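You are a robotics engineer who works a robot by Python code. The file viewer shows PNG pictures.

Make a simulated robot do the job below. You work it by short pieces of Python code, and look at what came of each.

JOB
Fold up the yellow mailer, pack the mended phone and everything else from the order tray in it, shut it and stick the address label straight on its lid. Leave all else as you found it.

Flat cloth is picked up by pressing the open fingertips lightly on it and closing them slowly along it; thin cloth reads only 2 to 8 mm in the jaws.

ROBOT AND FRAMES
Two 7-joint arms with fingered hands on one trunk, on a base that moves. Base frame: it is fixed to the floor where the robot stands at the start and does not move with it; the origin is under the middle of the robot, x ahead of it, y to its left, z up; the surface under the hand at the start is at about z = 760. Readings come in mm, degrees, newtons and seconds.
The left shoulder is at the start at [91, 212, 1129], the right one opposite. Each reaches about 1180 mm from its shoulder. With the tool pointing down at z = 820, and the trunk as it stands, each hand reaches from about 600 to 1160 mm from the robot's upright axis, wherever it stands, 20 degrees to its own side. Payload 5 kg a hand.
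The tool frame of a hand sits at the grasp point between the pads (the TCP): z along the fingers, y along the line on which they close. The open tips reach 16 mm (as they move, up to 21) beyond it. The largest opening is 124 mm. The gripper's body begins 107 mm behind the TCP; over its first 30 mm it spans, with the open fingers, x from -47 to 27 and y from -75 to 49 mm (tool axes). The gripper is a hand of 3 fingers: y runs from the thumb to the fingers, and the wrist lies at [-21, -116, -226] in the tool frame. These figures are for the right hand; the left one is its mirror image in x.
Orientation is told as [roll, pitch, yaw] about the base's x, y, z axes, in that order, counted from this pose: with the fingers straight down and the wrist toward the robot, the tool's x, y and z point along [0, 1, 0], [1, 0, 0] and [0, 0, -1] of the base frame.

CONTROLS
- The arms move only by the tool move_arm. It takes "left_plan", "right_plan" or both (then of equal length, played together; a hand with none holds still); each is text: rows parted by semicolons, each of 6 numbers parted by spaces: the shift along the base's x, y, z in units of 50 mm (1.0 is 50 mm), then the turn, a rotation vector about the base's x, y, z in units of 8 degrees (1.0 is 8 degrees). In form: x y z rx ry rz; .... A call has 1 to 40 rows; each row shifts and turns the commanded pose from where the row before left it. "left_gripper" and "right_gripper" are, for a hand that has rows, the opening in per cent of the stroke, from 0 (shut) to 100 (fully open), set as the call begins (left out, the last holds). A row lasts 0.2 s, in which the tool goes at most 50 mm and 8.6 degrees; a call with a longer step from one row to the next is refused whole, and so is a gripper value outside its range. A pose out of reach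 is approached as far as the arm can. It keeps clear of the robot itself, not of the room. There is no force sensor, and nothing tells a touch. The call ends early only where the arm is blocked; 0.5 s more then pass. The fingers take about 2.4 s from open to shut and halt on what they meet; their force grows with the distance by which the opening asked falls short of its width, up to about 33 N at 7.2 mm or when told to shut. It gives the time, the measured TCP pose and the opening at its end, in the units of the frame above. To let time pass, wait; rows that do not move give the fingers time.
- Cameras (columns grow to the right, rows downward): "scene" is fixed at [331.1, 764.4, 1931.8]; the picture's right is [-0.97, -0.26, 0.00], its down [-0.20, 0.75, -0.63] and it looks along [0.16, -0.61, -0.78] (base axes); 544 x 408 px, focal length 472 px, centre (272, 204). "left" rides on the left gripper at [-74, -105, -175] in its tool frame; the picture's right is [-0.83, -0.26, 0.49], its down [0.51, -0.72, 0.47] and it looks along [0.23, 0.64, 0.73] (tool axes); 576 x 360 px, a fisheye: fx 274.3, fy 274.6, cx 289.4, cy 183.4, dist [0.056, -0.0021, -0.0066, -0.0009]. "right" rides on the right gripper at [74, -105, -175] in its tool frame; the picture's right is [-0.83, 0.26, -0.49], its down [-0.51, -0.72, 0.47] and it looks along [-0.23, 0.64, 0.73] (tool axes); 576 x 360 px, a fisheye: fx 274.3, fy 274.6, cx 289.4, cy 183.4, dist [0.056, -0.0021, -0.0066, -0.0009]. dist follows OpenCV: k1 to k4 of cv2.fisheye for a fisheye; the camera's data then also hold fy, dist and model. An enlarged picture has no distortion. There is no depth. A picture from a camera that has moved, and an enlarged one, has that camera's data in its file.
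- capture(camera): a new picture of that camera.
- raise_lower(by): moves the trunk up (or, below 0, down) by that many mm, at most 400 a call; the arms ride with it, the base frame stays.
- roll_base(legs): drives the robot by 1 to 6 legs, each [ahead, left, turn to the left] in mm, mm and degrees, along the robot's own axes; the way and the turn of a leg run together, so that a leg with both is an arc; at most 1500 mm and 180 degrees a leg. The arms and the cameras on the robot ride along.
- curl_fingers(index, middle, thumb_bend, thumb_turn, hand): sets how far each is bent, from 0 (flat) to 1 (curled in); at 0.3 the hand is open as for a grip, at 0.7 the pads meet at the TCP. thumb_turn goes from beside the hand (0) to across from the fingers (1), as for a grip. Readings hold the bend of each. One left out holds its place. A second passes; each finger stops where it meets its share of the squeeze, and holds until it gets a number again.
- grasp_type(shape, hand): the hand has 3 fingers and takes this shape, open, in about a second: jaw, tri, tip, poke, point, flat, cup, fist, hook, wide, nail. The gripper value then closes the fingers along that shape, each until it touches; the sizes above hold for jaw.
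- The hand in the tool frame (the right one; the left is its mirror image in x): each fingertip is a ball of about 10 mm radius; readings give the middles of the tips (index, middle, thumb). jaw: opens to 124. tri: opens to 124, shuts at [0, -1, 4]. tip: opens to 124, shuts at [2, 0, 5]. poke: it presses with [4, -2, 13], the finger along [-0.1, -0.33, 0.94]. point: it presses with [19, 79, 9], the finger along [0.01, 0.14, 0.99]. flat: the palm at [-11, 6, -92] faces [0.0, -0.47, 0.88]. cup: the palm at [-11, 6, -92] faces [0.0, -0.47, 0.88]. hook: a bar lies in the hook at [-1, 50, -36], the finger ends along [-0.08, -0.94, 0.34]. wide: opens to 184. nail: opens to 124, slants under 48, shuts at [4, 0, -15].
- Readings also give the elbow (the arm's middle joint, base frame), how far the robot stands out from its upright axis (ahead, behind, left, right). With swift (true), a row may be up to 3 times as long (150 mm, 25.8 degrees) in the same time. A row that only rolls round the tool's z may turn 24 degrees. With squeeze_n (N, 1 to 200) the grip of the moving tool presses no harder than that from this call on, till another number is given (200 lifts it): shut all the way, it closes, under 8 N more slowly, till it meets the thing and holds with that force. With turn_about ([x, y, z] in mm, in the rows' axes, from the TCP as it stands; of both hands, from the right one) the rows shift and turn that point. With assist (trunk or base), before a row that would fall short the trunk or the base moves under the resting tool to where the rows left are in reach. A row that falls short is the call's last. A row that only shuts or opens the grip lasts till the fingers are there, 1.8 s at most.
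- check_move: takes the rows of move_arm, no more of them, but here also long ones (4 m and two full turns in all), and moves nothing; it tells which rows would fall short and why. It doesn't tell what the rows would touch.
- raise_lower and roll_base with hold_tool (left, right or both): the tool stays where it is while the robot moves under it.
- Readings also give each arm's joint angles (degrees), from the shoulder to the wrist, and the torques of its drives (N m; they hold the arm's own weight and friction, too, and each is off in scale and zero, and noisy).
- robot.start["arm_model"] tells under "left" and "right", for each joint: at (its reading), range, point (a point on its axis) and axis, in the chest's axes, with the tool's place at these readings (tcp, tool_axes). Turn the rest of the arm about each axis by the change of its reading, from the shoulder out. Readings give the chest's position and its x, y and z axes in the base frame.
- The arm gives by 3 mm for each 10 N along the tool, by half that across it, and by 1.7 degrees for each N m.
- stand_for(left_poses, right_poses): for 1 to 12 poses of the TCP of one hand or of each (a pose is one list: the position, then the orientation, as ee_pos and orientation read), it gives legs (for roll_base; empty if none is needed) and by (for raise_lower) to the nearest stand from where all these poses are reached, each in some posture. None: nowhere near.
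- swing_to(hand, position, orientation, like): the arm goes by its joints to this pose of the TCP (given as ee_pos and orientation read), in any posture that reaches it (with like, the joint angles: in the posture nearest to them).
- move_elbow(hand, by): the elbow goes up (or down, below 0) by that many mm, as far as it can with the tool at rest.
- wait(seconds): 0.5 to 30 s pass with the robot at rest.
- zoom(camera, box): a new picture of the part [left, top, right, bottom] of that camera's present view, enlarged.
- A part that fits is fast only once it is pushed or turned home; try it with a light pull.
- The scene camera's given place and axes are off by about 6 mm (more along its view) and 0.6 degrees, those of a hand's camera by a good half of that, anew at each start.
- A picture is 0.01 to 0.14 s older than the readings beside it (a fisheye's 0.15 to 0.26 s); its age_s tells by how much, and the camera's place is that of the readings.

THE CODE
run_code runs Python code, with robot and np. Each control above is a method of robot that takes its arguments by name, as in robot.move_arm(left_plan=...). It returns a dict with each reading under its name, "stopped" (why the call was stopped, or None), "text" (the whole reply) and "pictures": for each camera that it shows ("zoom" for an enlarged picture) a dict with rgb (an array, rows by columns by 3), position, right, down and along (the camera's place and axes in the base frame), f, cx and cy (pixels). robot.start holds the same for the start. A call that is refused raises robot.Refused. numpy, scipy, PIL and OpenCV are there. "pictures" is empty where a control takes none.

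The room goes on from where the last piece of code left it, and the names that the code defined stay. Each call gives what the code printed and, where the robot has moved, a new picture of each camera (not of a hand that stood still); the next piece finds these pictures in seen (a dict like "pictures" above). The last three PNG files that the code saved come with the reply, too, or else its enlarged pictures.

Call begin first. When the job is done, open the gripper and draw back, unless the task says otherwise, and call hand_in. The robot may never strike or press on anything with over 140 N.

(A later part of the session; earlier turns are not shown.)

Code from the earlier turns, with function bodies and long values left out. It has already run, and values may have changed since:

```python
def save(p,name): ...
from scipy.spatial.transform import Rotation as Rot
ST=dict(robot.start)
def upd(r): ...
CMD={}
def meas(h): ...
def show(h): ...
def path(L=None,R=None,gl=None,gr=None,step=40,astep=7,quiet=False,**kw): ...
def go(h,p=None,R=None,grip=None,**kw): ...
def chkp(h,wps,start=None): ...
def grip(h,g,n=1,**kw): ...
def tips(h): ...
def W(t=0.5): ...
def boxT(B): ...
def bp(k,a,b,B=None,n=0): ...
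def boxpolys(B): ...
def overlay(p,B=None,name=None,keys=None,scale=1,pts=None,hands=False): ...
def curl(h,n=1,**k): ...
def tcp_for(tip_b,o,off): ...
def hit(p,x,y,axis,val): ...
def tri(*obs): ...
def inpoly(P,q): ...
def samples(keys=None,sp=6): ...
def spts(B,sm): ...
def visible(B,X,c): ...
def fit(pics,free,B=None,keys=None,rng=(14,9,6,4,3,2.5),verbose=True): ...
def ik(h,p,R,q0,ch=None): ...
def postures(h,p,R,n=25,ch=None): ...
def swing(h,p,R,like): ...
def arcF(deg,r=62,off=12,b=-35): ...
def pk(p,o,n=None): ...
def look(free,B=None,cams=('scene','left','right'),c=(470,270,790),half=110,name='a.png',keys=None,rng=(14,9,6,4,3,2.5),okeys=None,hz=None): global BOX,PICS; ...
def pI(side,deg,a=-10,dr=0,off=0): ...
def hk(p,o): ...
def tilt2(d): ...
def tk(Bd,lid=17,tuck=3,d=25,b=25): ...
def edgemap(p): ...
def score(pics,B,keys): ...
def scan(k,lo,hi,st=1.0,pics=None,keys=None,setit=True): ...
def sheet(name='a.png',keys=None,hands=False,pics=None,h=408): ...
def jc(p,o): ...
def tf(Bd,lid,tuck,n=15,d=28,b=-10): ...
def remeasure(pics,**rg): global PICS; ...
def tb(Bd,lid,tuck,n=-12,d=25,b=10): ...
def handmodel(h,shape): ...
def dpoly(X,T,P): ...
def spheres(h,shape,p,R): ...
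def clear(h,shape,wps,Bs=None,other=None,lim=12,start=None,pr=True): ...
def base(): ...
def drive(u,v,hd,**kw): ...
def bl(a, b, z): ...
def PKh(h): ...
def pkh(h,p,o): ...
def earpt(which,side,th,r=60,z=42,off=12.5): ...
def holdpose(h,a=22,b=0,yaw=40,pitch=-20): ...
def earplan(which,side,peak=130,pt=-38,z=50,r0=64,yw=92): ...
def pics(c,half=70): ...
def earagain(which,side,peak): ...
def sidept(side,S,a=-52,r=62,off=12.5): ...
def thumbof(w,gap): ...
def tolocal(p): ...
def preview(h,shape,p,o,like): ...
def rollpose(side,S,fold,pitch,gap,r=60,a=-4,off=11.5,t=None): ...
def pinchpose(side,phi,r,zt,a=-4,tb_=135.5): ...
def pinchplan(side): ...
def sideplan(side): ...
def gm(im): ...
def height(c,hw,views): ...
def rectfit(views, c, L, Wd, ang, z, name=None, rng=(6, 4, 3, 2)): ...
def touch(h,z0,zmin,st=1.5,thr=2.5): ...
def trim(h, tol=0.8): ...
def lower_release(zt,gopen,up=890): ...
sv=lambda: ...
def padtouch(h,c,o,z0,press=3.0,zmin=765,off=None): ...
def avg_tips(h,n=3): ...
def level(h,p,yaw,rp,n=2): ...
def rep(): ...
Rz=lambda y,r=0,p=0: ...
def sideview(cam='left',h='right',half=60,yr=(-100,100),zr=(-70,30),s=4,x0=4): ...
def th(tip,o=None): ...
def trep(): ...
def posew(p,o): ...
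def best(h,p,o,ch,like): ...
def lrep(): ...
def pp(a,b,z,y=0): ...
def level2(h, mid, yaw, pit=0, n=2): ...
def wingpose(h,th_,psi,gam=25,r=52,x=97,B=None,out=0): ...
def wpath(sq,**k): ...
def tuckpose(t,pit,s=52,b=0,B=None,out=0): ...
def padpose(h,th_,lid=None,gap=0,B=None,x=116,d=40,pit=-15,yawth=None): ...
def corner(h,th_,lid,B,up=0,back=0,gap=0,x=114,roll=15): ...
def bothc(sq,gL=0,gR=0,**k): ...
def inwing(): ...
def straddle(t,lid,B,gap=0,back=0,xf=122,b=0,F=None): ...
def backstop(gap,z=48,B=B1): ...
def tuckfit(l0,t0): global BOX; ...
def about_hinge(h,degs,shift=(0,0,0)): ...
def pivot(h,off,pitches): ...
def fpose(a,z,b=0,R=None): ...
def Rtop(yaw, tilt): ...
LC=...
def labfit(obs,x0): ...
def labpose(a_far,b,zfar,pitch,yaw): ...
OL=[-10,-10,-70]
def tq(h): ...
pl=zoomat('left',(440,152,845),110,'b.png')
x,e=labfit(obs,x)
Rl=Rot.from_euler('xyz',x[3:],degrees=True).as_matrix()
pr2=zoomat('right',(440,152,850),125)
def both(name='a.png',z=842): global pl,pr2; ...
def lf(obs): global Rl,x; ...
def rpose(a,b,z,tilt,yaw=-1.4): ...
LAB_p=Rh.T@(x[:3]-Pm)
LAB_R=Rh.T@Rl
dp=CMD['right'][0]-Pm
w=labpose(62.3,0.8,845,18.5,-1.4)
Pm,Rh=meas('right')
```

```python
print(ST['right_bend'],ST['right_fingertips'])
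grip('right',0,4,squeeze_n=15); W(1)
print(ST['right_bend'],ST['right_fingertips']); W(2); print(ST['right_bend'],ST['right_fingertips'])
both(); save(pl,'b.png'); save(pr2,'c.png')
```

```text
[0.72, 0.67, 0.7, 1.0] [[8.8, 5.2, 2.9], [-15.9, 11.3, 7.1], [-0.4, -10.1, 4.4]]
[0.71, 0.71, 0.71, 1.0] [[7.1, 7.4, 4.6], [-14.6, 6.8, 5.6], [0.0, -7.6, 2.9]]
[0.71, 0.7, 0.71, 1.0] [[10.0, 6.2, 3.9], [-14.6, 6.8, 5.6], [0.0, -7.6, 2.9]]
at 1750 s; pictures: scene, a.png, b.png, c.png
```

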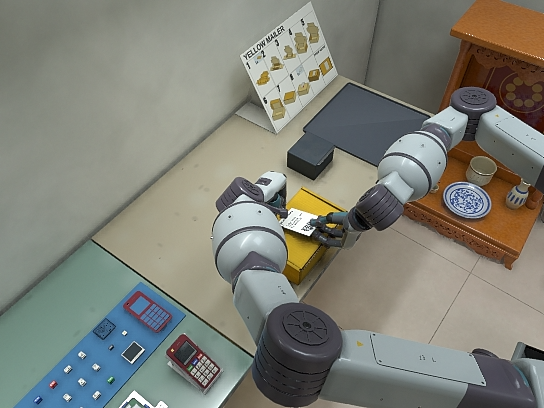

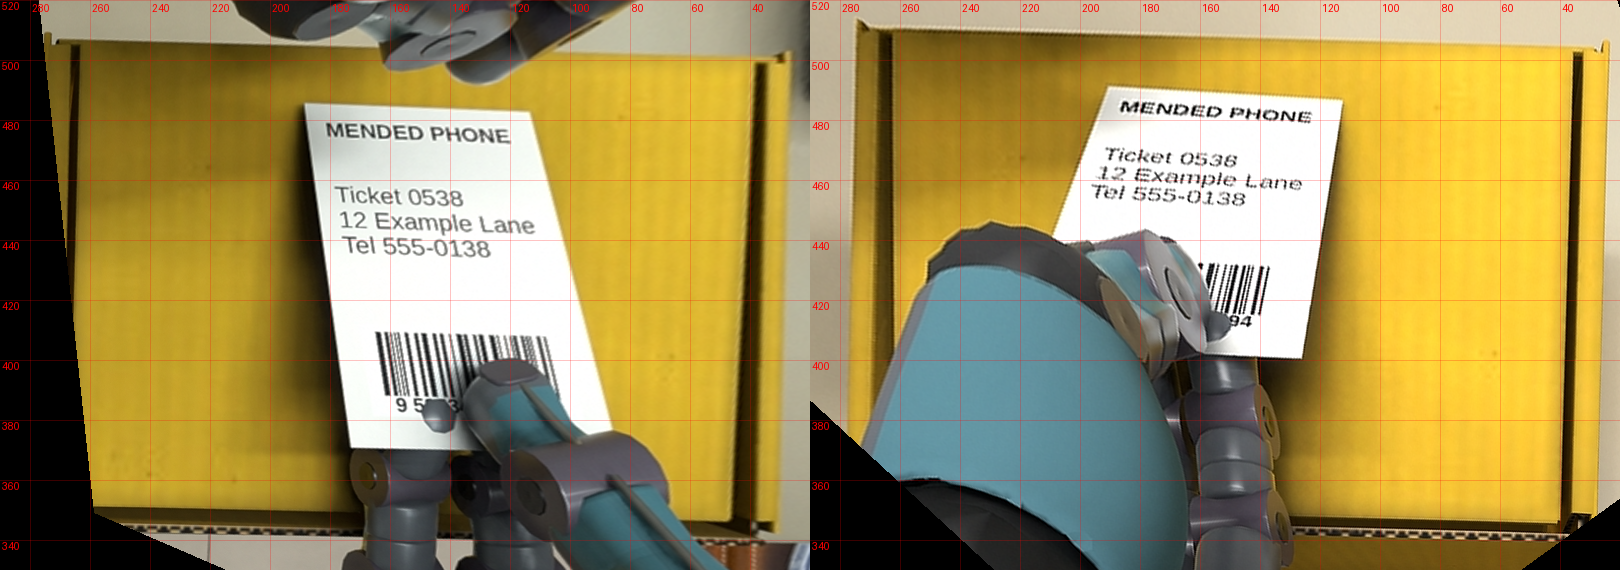

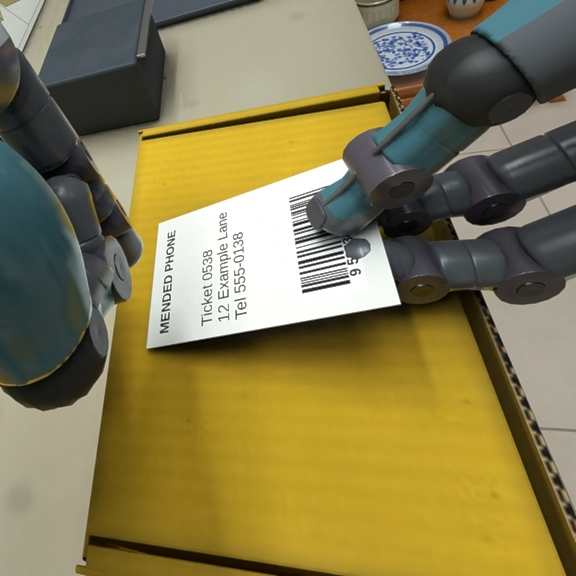

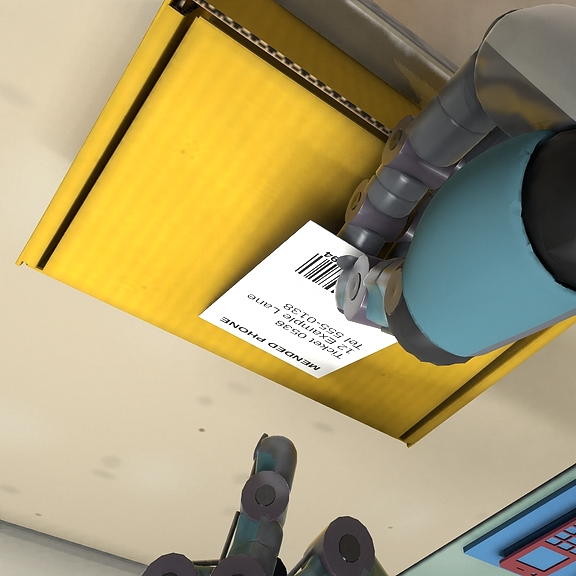

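```python
lf([('FR',pl,159,223),('NL',pl,400,304),('FL',pl,147,348),('FL',pr2,317,378),('FR',pr2,199,316),('NR',pr2,310,220)])
print('BL',tolocal(tri((pl,88,541),(pr2,401,440))[0]),'BR',tolocal(tri((pl,141,141),(pr2,41,271))[0]))
Pm,Rh=meas('right'); LAB_p=Rh.T@(x[:3]-Pm); LAB_R=Rh.T@Rl
OL2=[8,0,-85]
go('left',bl(56,20,175),OL,step=15,quiet=True)
upd(robot.grasp_type(shape='jaw',hand='left'))
grip('left',26,3); W()
clear('left',26,[(bl(57,0,135),OL2),(bl(57,0,99),OL2)],other=(0,),lim=70)
go('left',bl(57,0,135),OL2,step=12,astep=4); W()
print(ST['left_fingertips']); print([tolocal(t_) for t_ in tips('left')])
both(); save(pl,'b.png'); save(pr2,'c.png')
```

```text
[430.5 151.4 861.7   1.3  18.4  -1. ] [1.7 1.1 1.3 2.2 0.9 1.1]
FL [62.8 37.8 84.5]
FR [ 62.7 -38.6  82.9]
NL [-45.8  37.1 120.6]
NR [-45.9 -39.3 118.9]
BL [ 81.7 113.9  83. ] BR [  82.  -114.4   81.8]
clear left {'lid': (1.7, 'itip', 1), 'B': (4.8, 'mtip', 1), 'OTHER': (61.6, 'i2', 1)}
left uvz [477.6 153.4 893. ] ori [  8.    0.3 -85.2] err [-1.4  2.4 -2. ] gap 31.3 q [ 148.   26. -128.   89.  -38.   34.  123.] elb [ 172.  559. 1291.]
[[-7.8, 26.2, 4.8], [15.4, 25.7, 5.8], [-0.3, -27.5, 3.7]]
[array([ 53.9, -24.9, 126.4]), array([ 76.8, -21.8, 128.6]), array([ 55.1,  29.3, 128.6])]
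at 1758 s; pictures: scene, left, a.png, b.png, c.png
```

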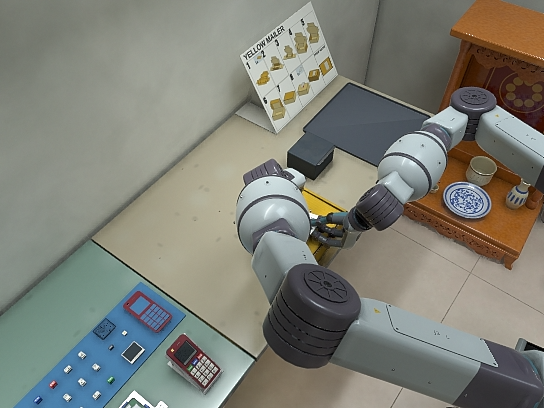

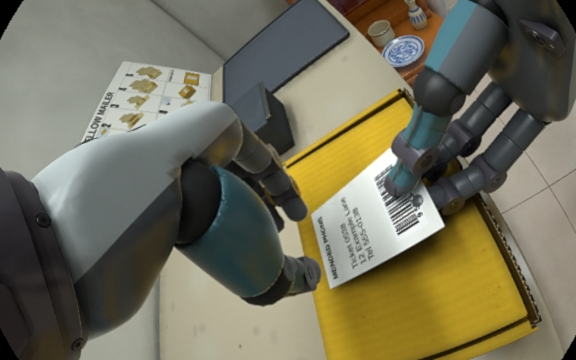

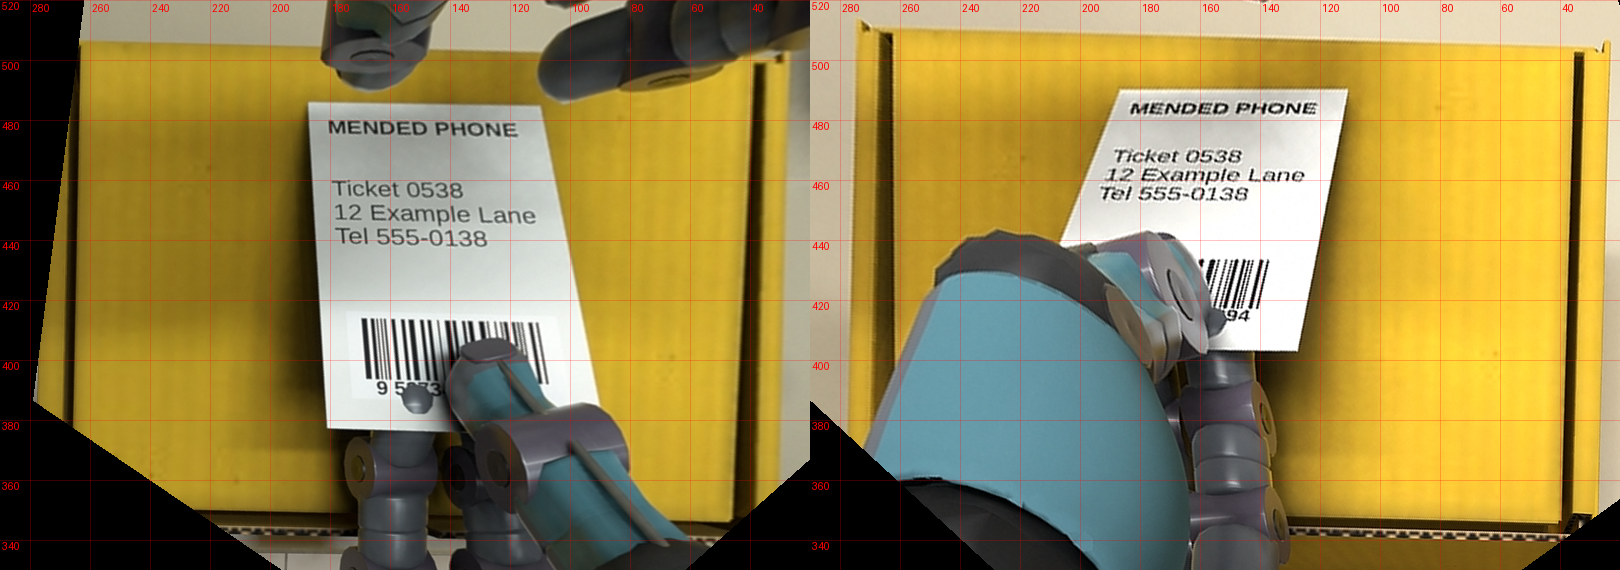

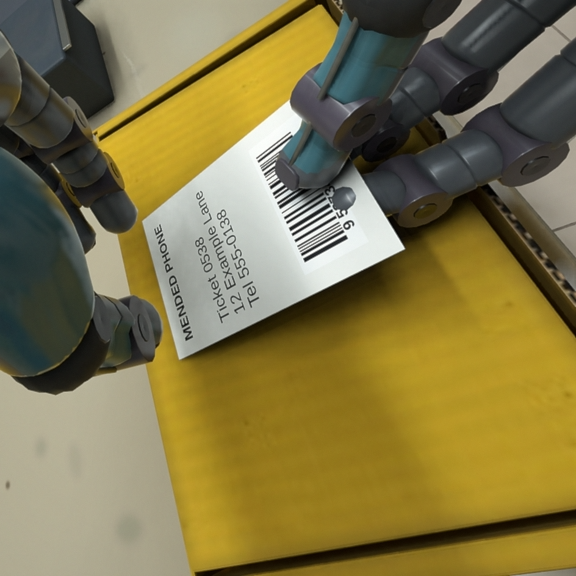

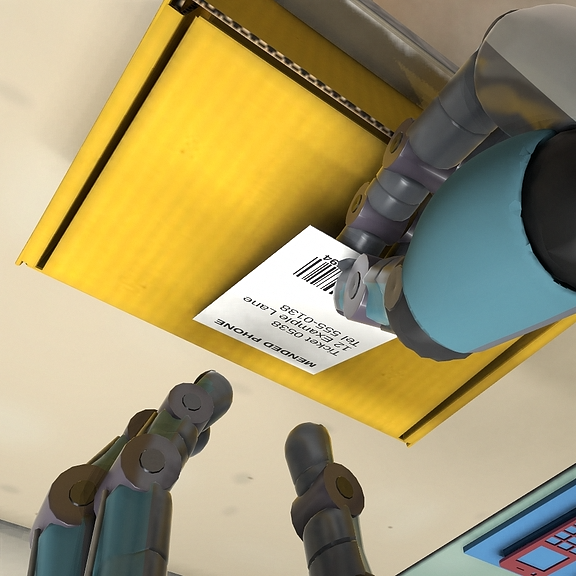

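```python
lf([('FR',pl,143,221),('NL',pl,404,249),('FL',pl,180,359),('FL',pr2,313,374),('FR',pr2,193,319),('NR',pr2,310,225)])
print('BL',tolocal(tri((pl,197,572),(pr2,401,440))[0]),'BR',tolocal(tri((pl,102,142),(pr2,41,271))[0]))
OL2=[12,-2.5,-85.5]
go('left',bl(58.5,-2,118),OL2,step=5,astep=2); W()
print([tolocal(t_) for t_ in tips('left')])
both(); save(pl,'b.png'); save(pr2,'c.png')
```

```text
[431.5 150.6 861.4  -2.2  18.3  -2.4] [2.1 1.  1.5 2.3 1.4 0.9]
FL [64.  35.6 82.1]
FR [ 63.6 -40.7  84.9]
NL [-44.6  37.6 117.9]
NR [-45.  -38.8 120.7]
BL [ 78.9 111.5  85.2] BR [  81.  -114.    81.3]
left uvz [481.7 152.5 876.9] ori [ 12.2  -2.4 -85.5] err [ 1.2  3.6 -1.1] gap 31.3 q [ 147.   28. -129.   92.  -40.   27.  122.] elb [ 168.  570. 1280.]
[array([ 55.6, -25.6, 111.9]), array([ 78.3, -22.5, 115.8]), array([ 57.1,  28.7, 112.3])]
at 1759 s; pictures: scene, left, a.png, b.png, c.png
```

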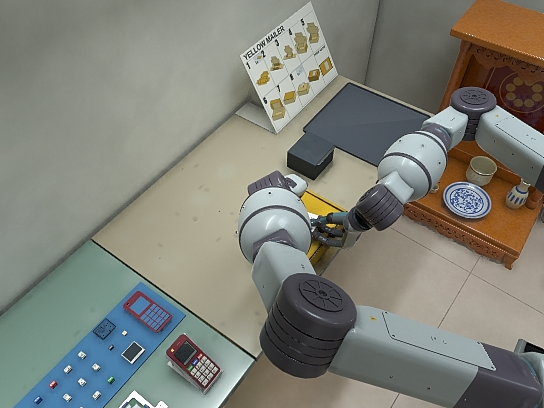

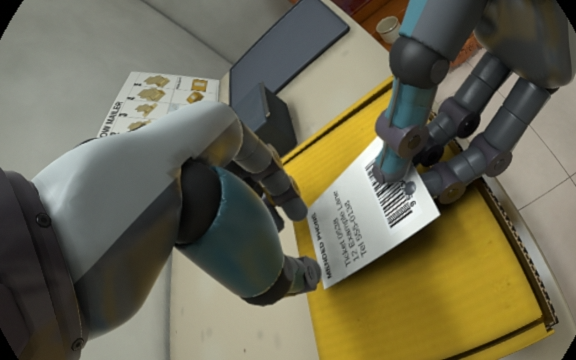

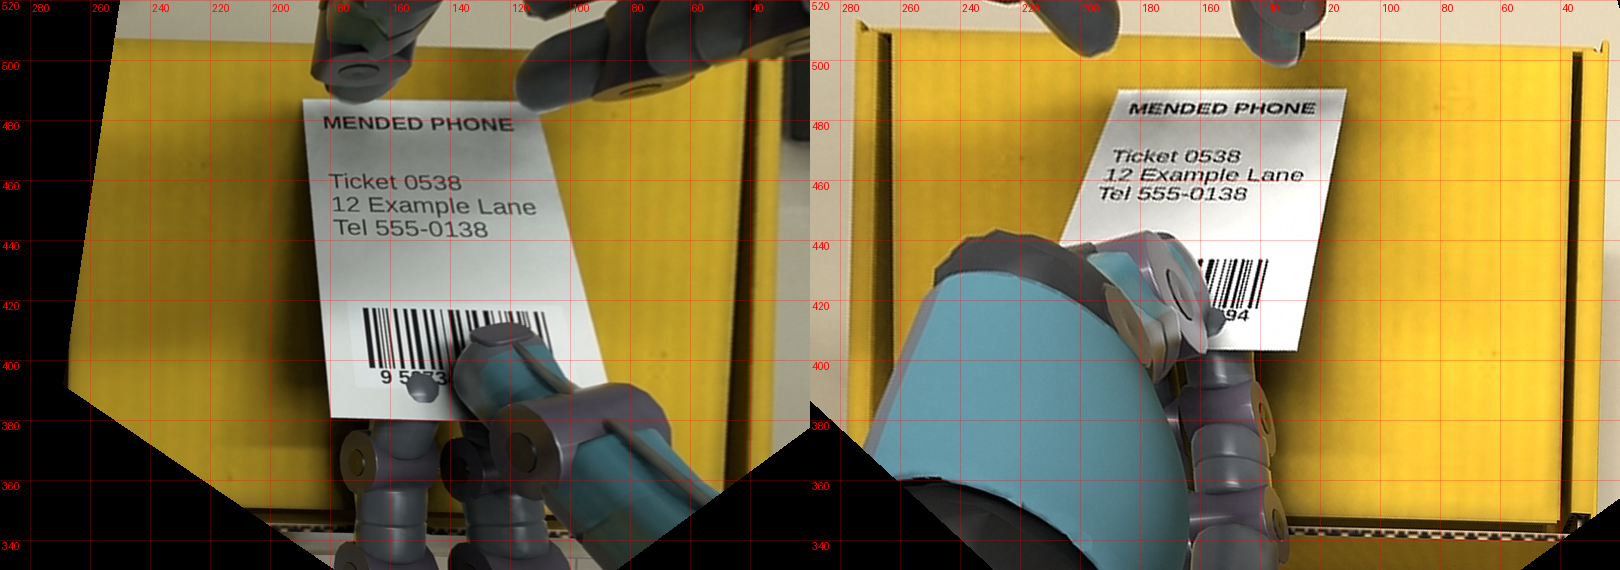

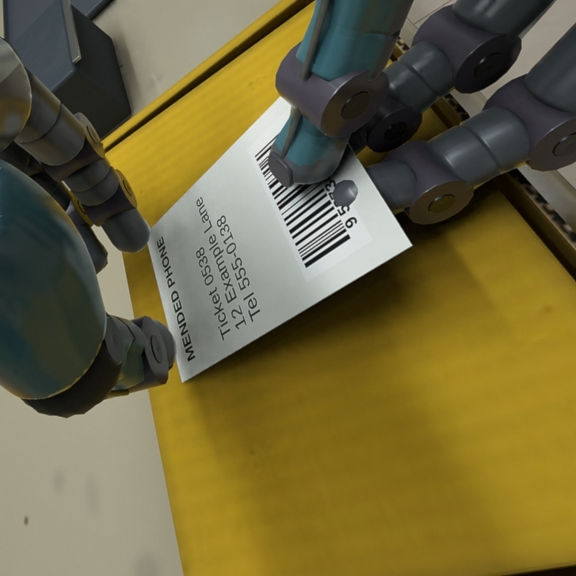

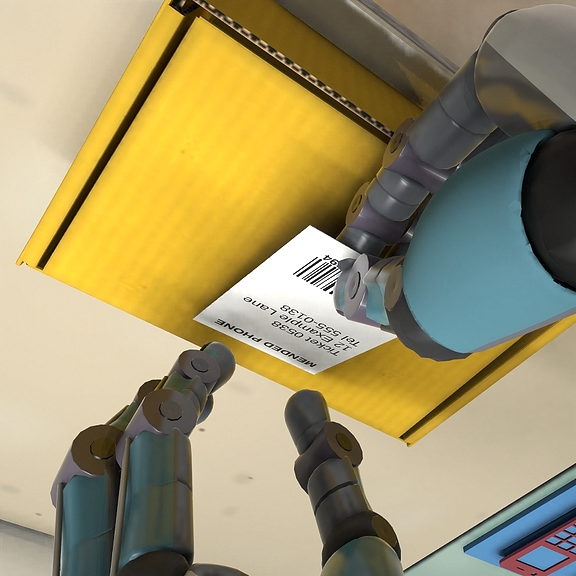

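```python
Rr=Rot.from_euler('z',1.0,degrees=True).as_matrix()@Rot.from_rotvec(np.array([np.cos(np.radians(18)),0,-np.sin(np.radians(18))])*1.5,degrees=True).as_matrix()@CMD['right'][1]
path(R=[(CMD['right'][0]+[-0.5,0.3,-0.5],Rr,4)],quiet=True); W()
go('left',CMD['left'][0]+[-2,-2,-13],step=3); W()
print([tolocal(t_) for t_ in tips('left')],tq('left'))
both(); save(pl,'b.png'); save(pr2,'c.png')
```

```text
left uvz [479.3 148.2 863.1] ori [ 12.2  -2.4 -85.5] err [ 0.8  1.2 -1.9] gap 31.3 q [ 146.   27. -129.   92.  -40.   26.  122.] elb [ 173.  569. 1273.]
[array([ 53.3, -29.7,  98.1]), array([ 76. , -26.7, 102. ]), array([54.8, 24.5, 98.5])] [36.2 -6.4 15.5 -7.9  1.4 -1.3 -0.4]
at 1763 s; pictures: scene, right, left, a.png, b.png, c.png
```

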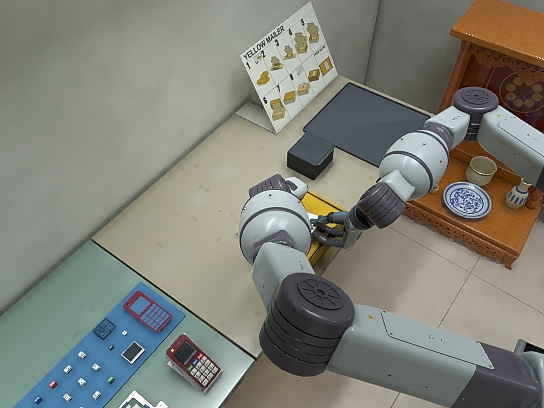

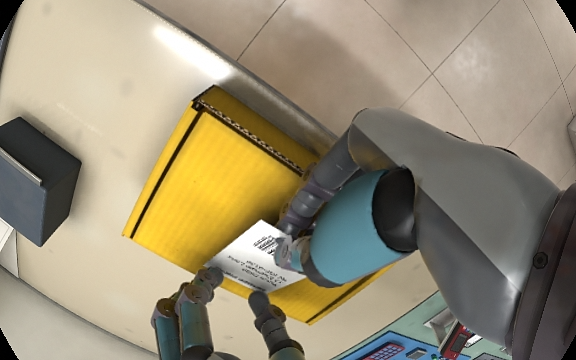

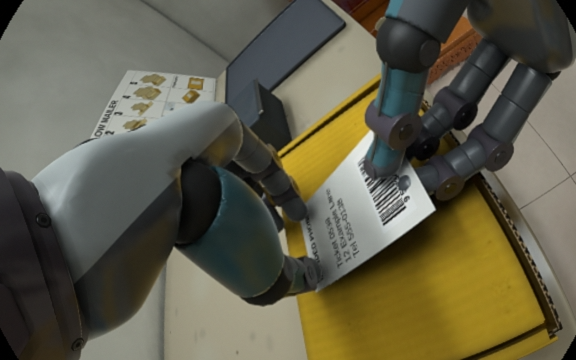

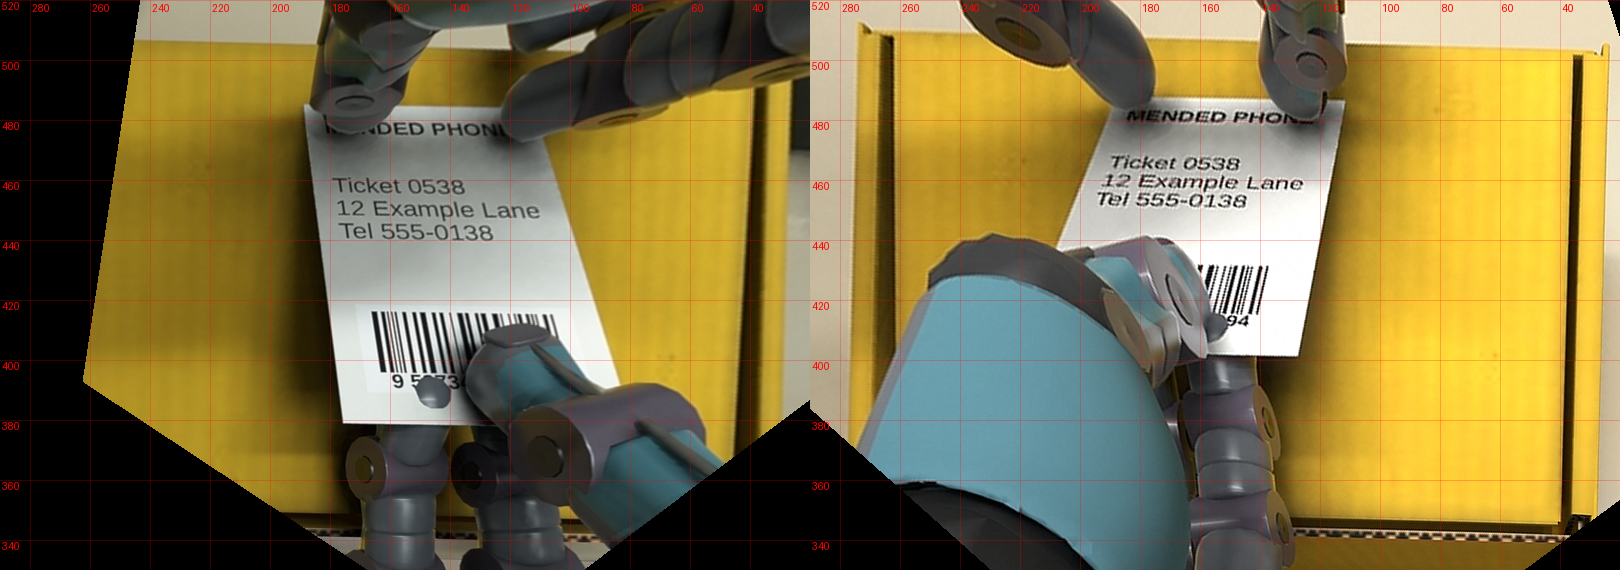

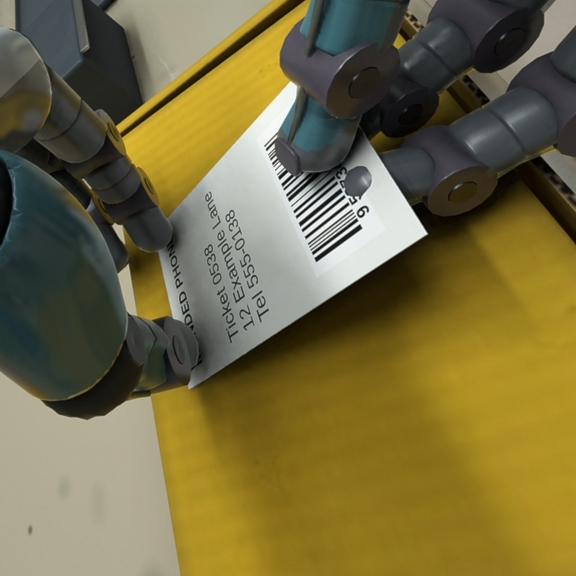

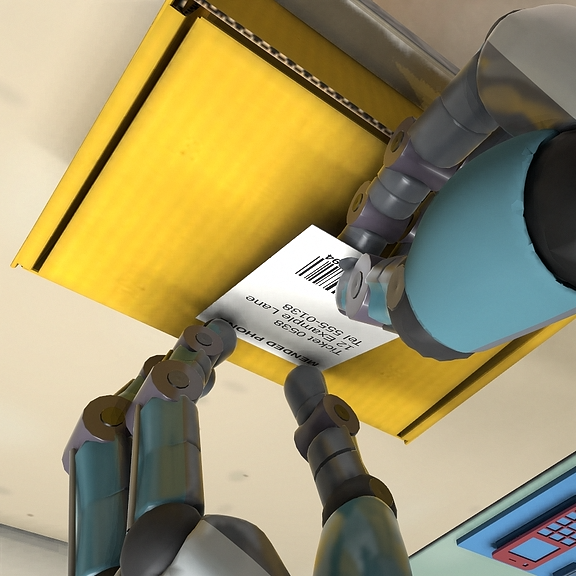

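```python
go('left',CMD['left'][0]+[0,0,-6],step=2); W()
print(ST['left_fingertips']); print([tolocal(t_) for t_ in tips('left')],tq('left'))
both(); save(pl,'b.png'); save(pr2,'c.png')
```

```text
left uvz [480.  148.5 862.2] ori [ 12.3  -2.6 -85.5] err [1.5 1.5 3.2] gap 31.6 q [ 146.   27. -129.   92.  -40.   26.  121.] elb [ 174.  563. 1274.]
[[-7.8, 25.4, 4.6], [15.4, 25.7, 5.8], [-0.3, -27.5, 3.7]]
[array([ 53.9, -28.8,  96.9]), array([ 76.7, -26.5, 100.8]), array([55.5, 24.6, 97.1])] [33.8 -8.5 12.3 -6.2  0.9 -0.4 -0.3]
at 1764 s; pictures: scene, a.png, b.png, c.png
```

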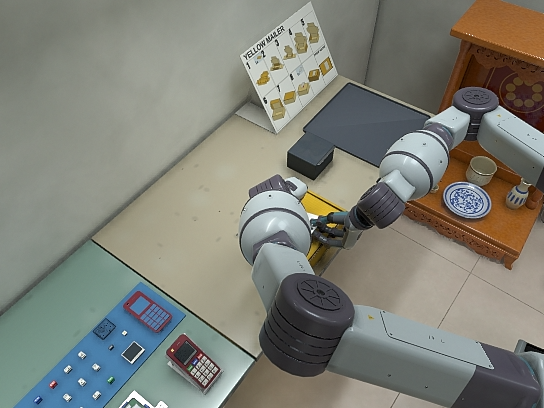

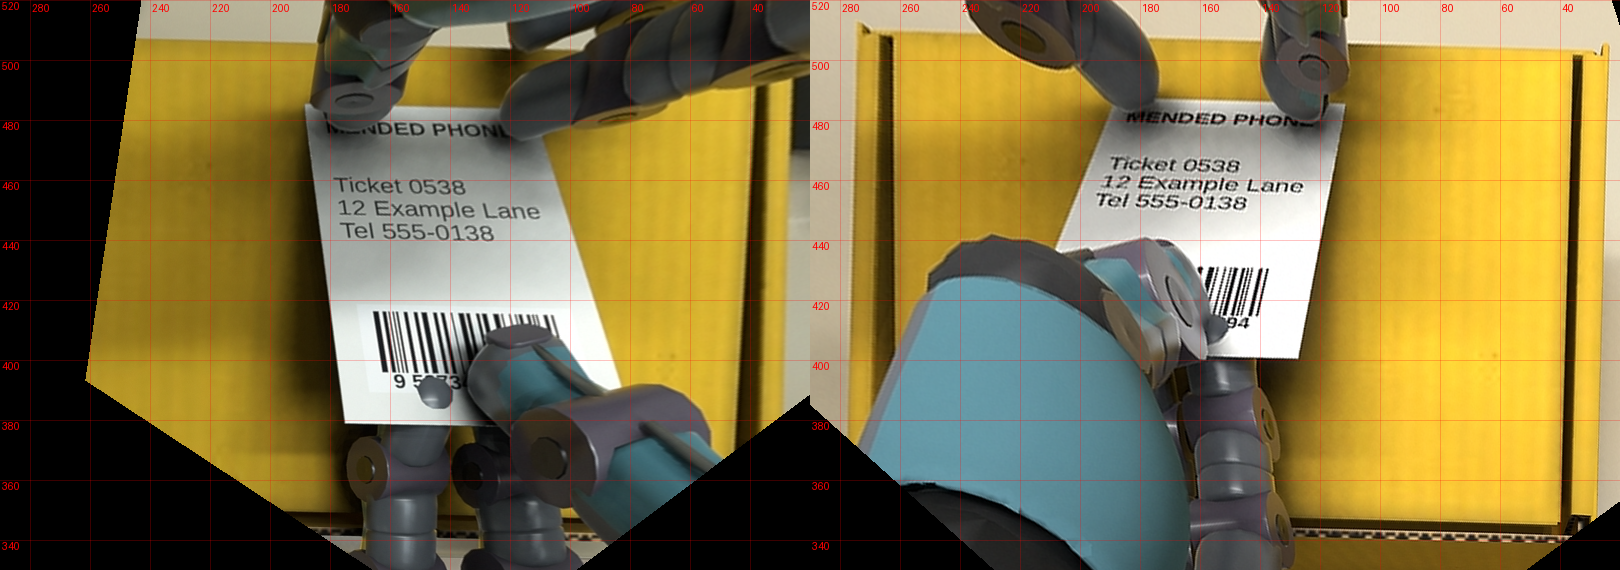

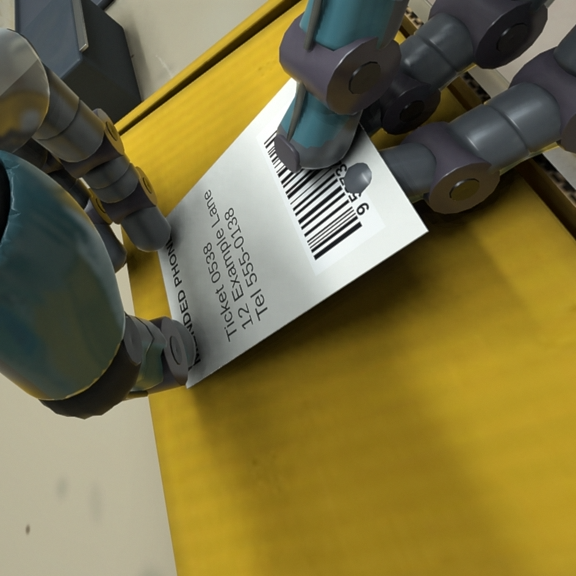

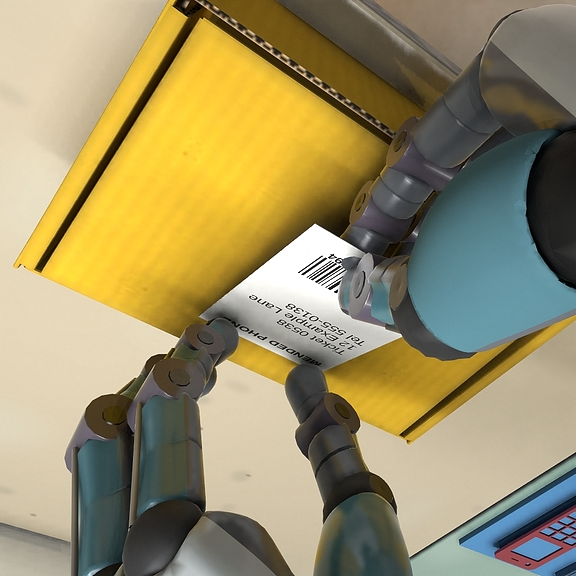

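```python
upd(robot.curl_fingers(thumb_bend=0.6,hand='right'))
pL=CMD['left'][0].copy(); pR=CMD['right'][0].copy()
path(L=[(pL+[0,0,-2],None,4)],R=[(pR+[-40,1,-4],None,4)],step=15); W()
print([tolocal(t_) for t_ in tips('left')],tq('left'))
both(); save(pl,'b.png'); save(pr2,'c.png')
```

```text
left uvz [479.6 150.4 859.1] ori [ 12.1  -2.3 -85.5] err [1.1 3.5 2.1] gap 33.1 q [ 146.   27. -129.   92.  -41.   26.  122.] elb [ 173.  568. 1272.]
right uvz [339.7 149.4 871.2] ori [-10.5  64.8 173.3] err [-3.2  0.6  0.6] gap 18.2 q [114.  35. -87. 128.  53. -88. -90.] elb [ 170. -297. 1058.]
[array([ 51.6, -27.6,  93.4]), array([ 76.1, -24.7,  97.7]), array([55.2, 25.8, 95.3])] [35.8 -7.9 14.  -7.4  1.1 -1.6 -0.3]
at 1767 s; pictures: scene, right, left, a.png, b.png, c.png
```

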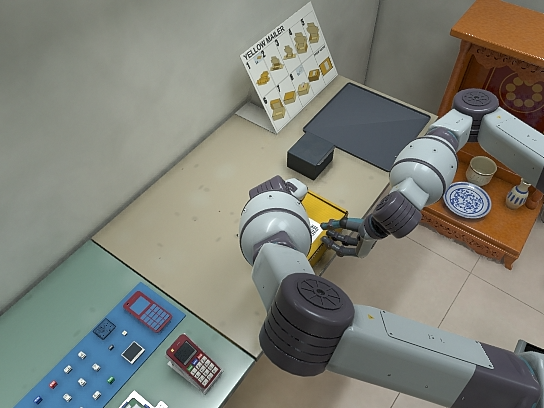

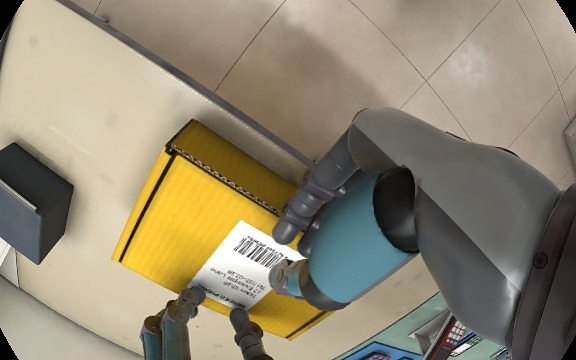

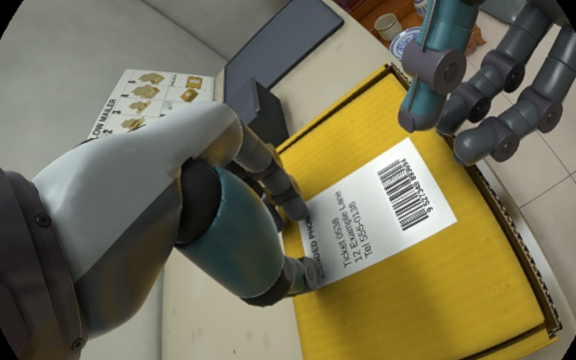

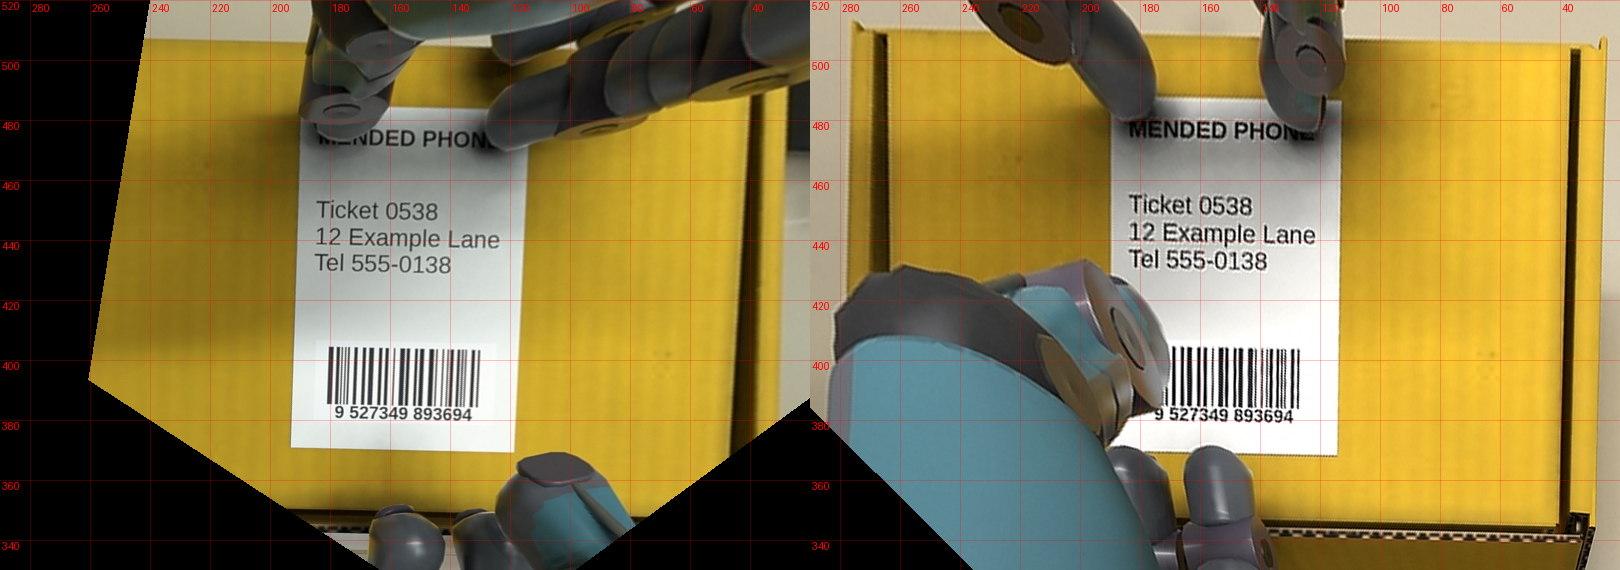

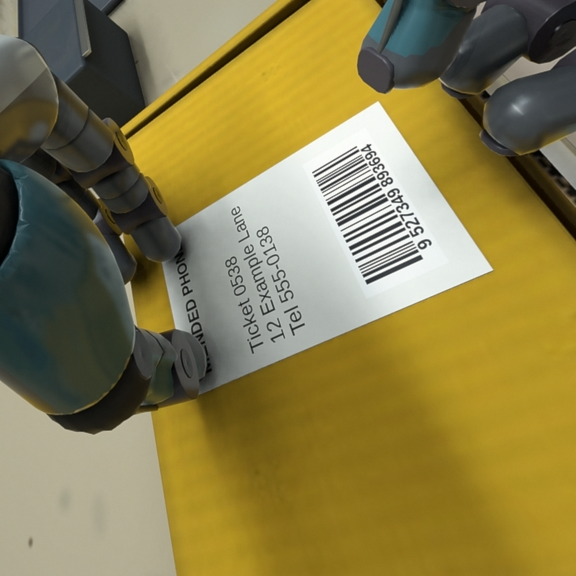

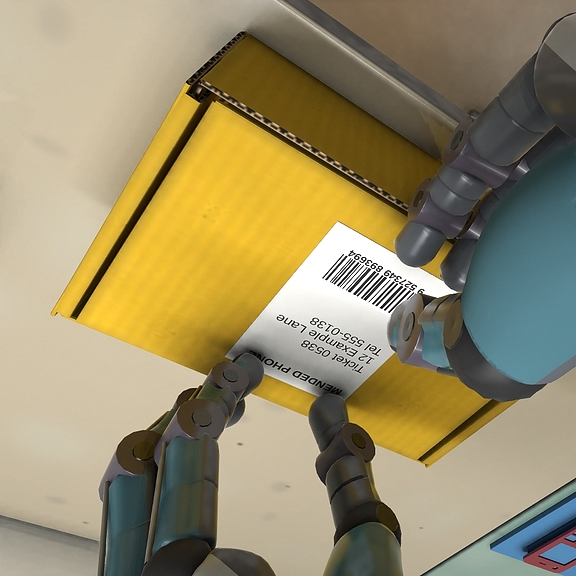

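```python
pR=CMD['right'][0].copy()
wR=[(pR+[-15,-10,25],None),(np.array([335,20,930]),Rtop(10,28))]
print(chkp('right',[(w_[0],CMD['right'][1] if w_[1] is None else w_[1]) for w_ in wR]))
path(R=wR,step=20,astep=4)
go('left',CMD['left'][0]+[0,0,-4],step=1.5); W(1); print([tolocal(t_) for t_ in tips('left')],tq('left'))
go('left',CMD['left'][0]+[0,0,22],step=4); W()
both(); save(pl,'b.png'); save(pr2,'c.png')
```

```text
every row is in reach
right uvz [332.3  18.3 930.4] ori [  -0.3   62.4 -170.1] err [-2.7 -1.7  0.4] gap 19.3 q [ 119.   53.  -84.  133.   66.  -85. -110.] elb [  76. -415. 1108.]
left uvz [478.7 148.7 857.1] ori [ 12.4  -2.3 -85.5] err [0.2 1.8 4.1] gap 33.7 q [ 146.   27. -129.   92.  -41.   25.  122.] elb [ 176.  566. 1274.]
[array([ 51.3, -29.3,  91.1]), array([ 75.5, -26.2,  95.8]), array([55.8, 25.4, 92.2])] [30.9 -8.9 11.7 -6.   1.4 -0.5 -0.2]
left uvz [479.9 148.7 876.2] ori [ 12.1  -2.5 -85.5] err [1.4 1.8 1.2] gap 31.5 q [ 147.   27. -129.   92.  -40.   27.  122.] elb [ 171.  569. 1282.]
at 1774 s; pictures: scene, right, left, a.png, b.png, c.png
```

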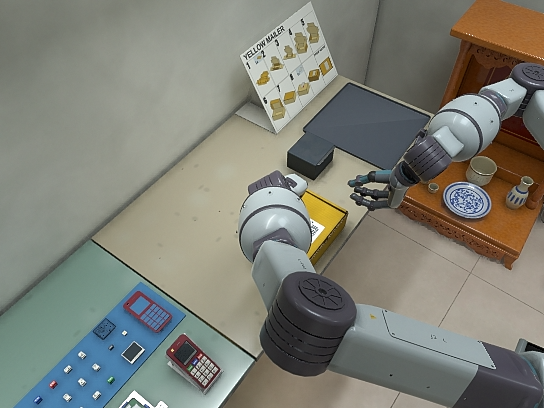

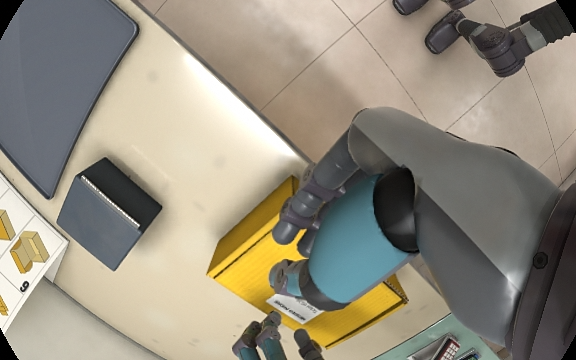

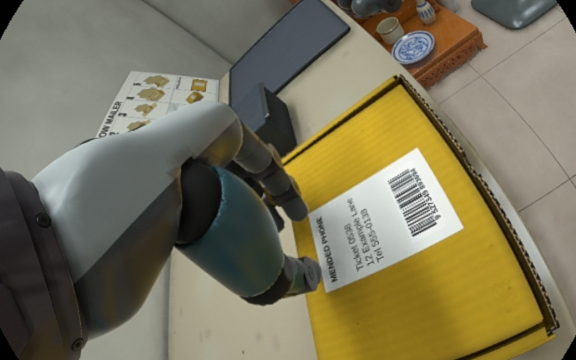

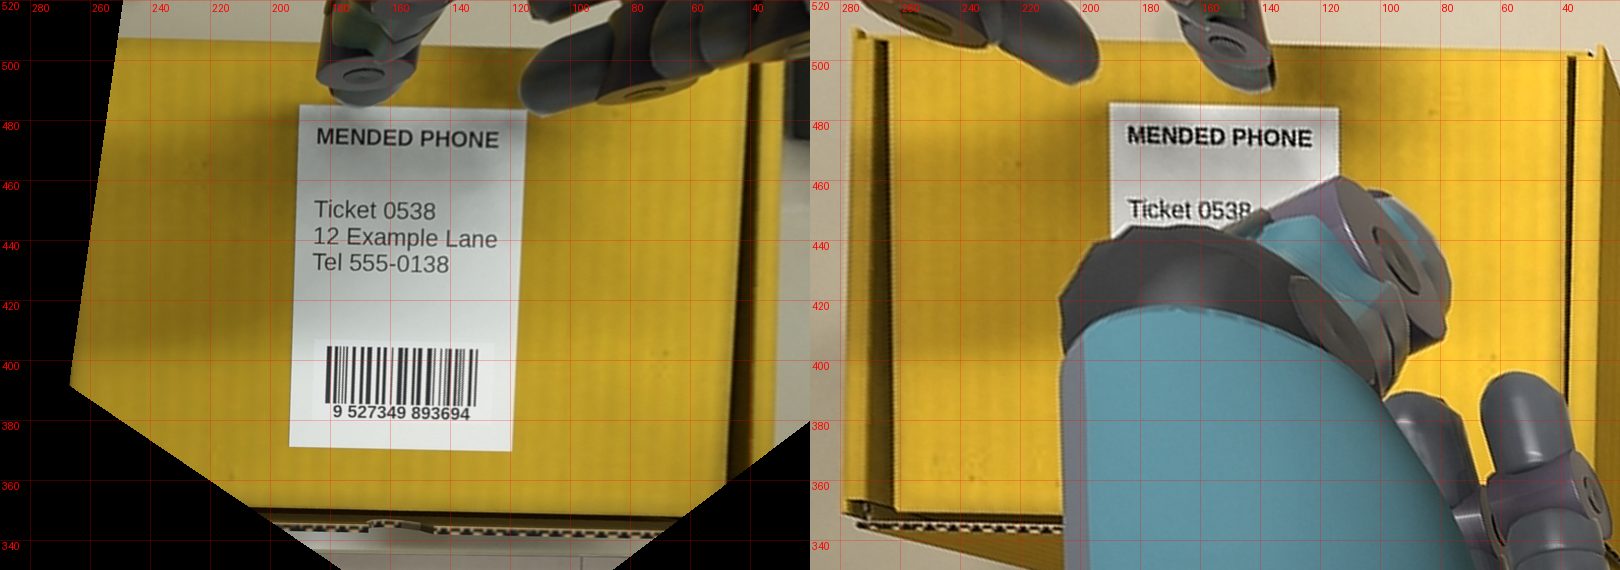

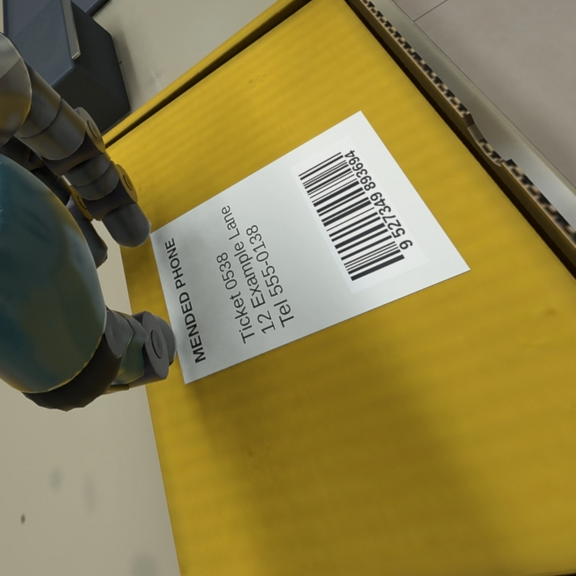

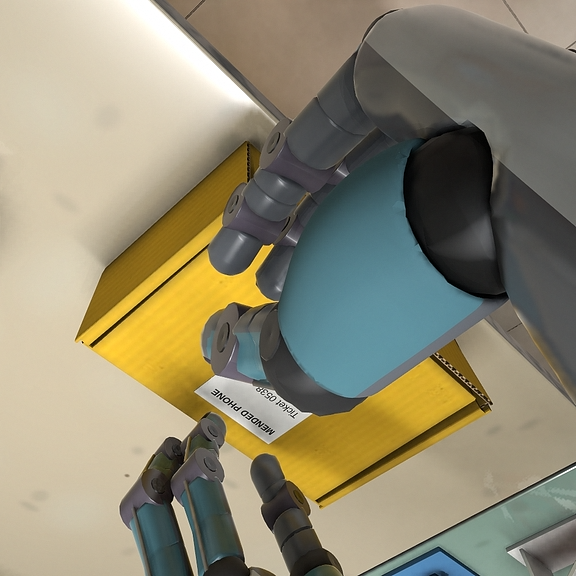

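```python
def press(a,b,zc,up=874):
    p=bl(a,b,0); 
    path(L=[([p[0],p[1],up],OL2),([p[0],p[1],862],OL2,3),([p[0],p[1],zc],OL2,4)],step=10,quiet=True); W(0.8)
    print(a,zc,meas('left')[0].round(1),[tolocal(t_) for t_ in tips('left')],tq('left'))
    path(L=[([p[0],p[1],up],OL2,4)],quiet=True)
print(chkp('left',[(bl(-38,-1,114),OL2),(bl(-38,-1,92),OL2)]))
press(32,0,853.5); press(8,0,853)
W(); both(); save(pl,'b.png')
```

```text
every row is in reach
32 853.5 [455.3 154.1 857.2] [array([ 27.7, -23.4,  91.4]), array([ 52.1, -21.4,  95.8]), array([31.2, 30.4, 93.1])] [32.3 -8.1 13.1 -6.6  1.  -1.  -0.4]
8 853 [430.2 153.8 857.3] [array([  2.9, -25.3,  92. ]), array([ 26.9, -20.4,  97.5]), array([ 6.6, 27.2, 93.1])] [31.2 -8.1 11.1 -6.8  0.4 -0.8 -0.2]
at 1783 s; pictures: scene, left, a.png, b.png
```

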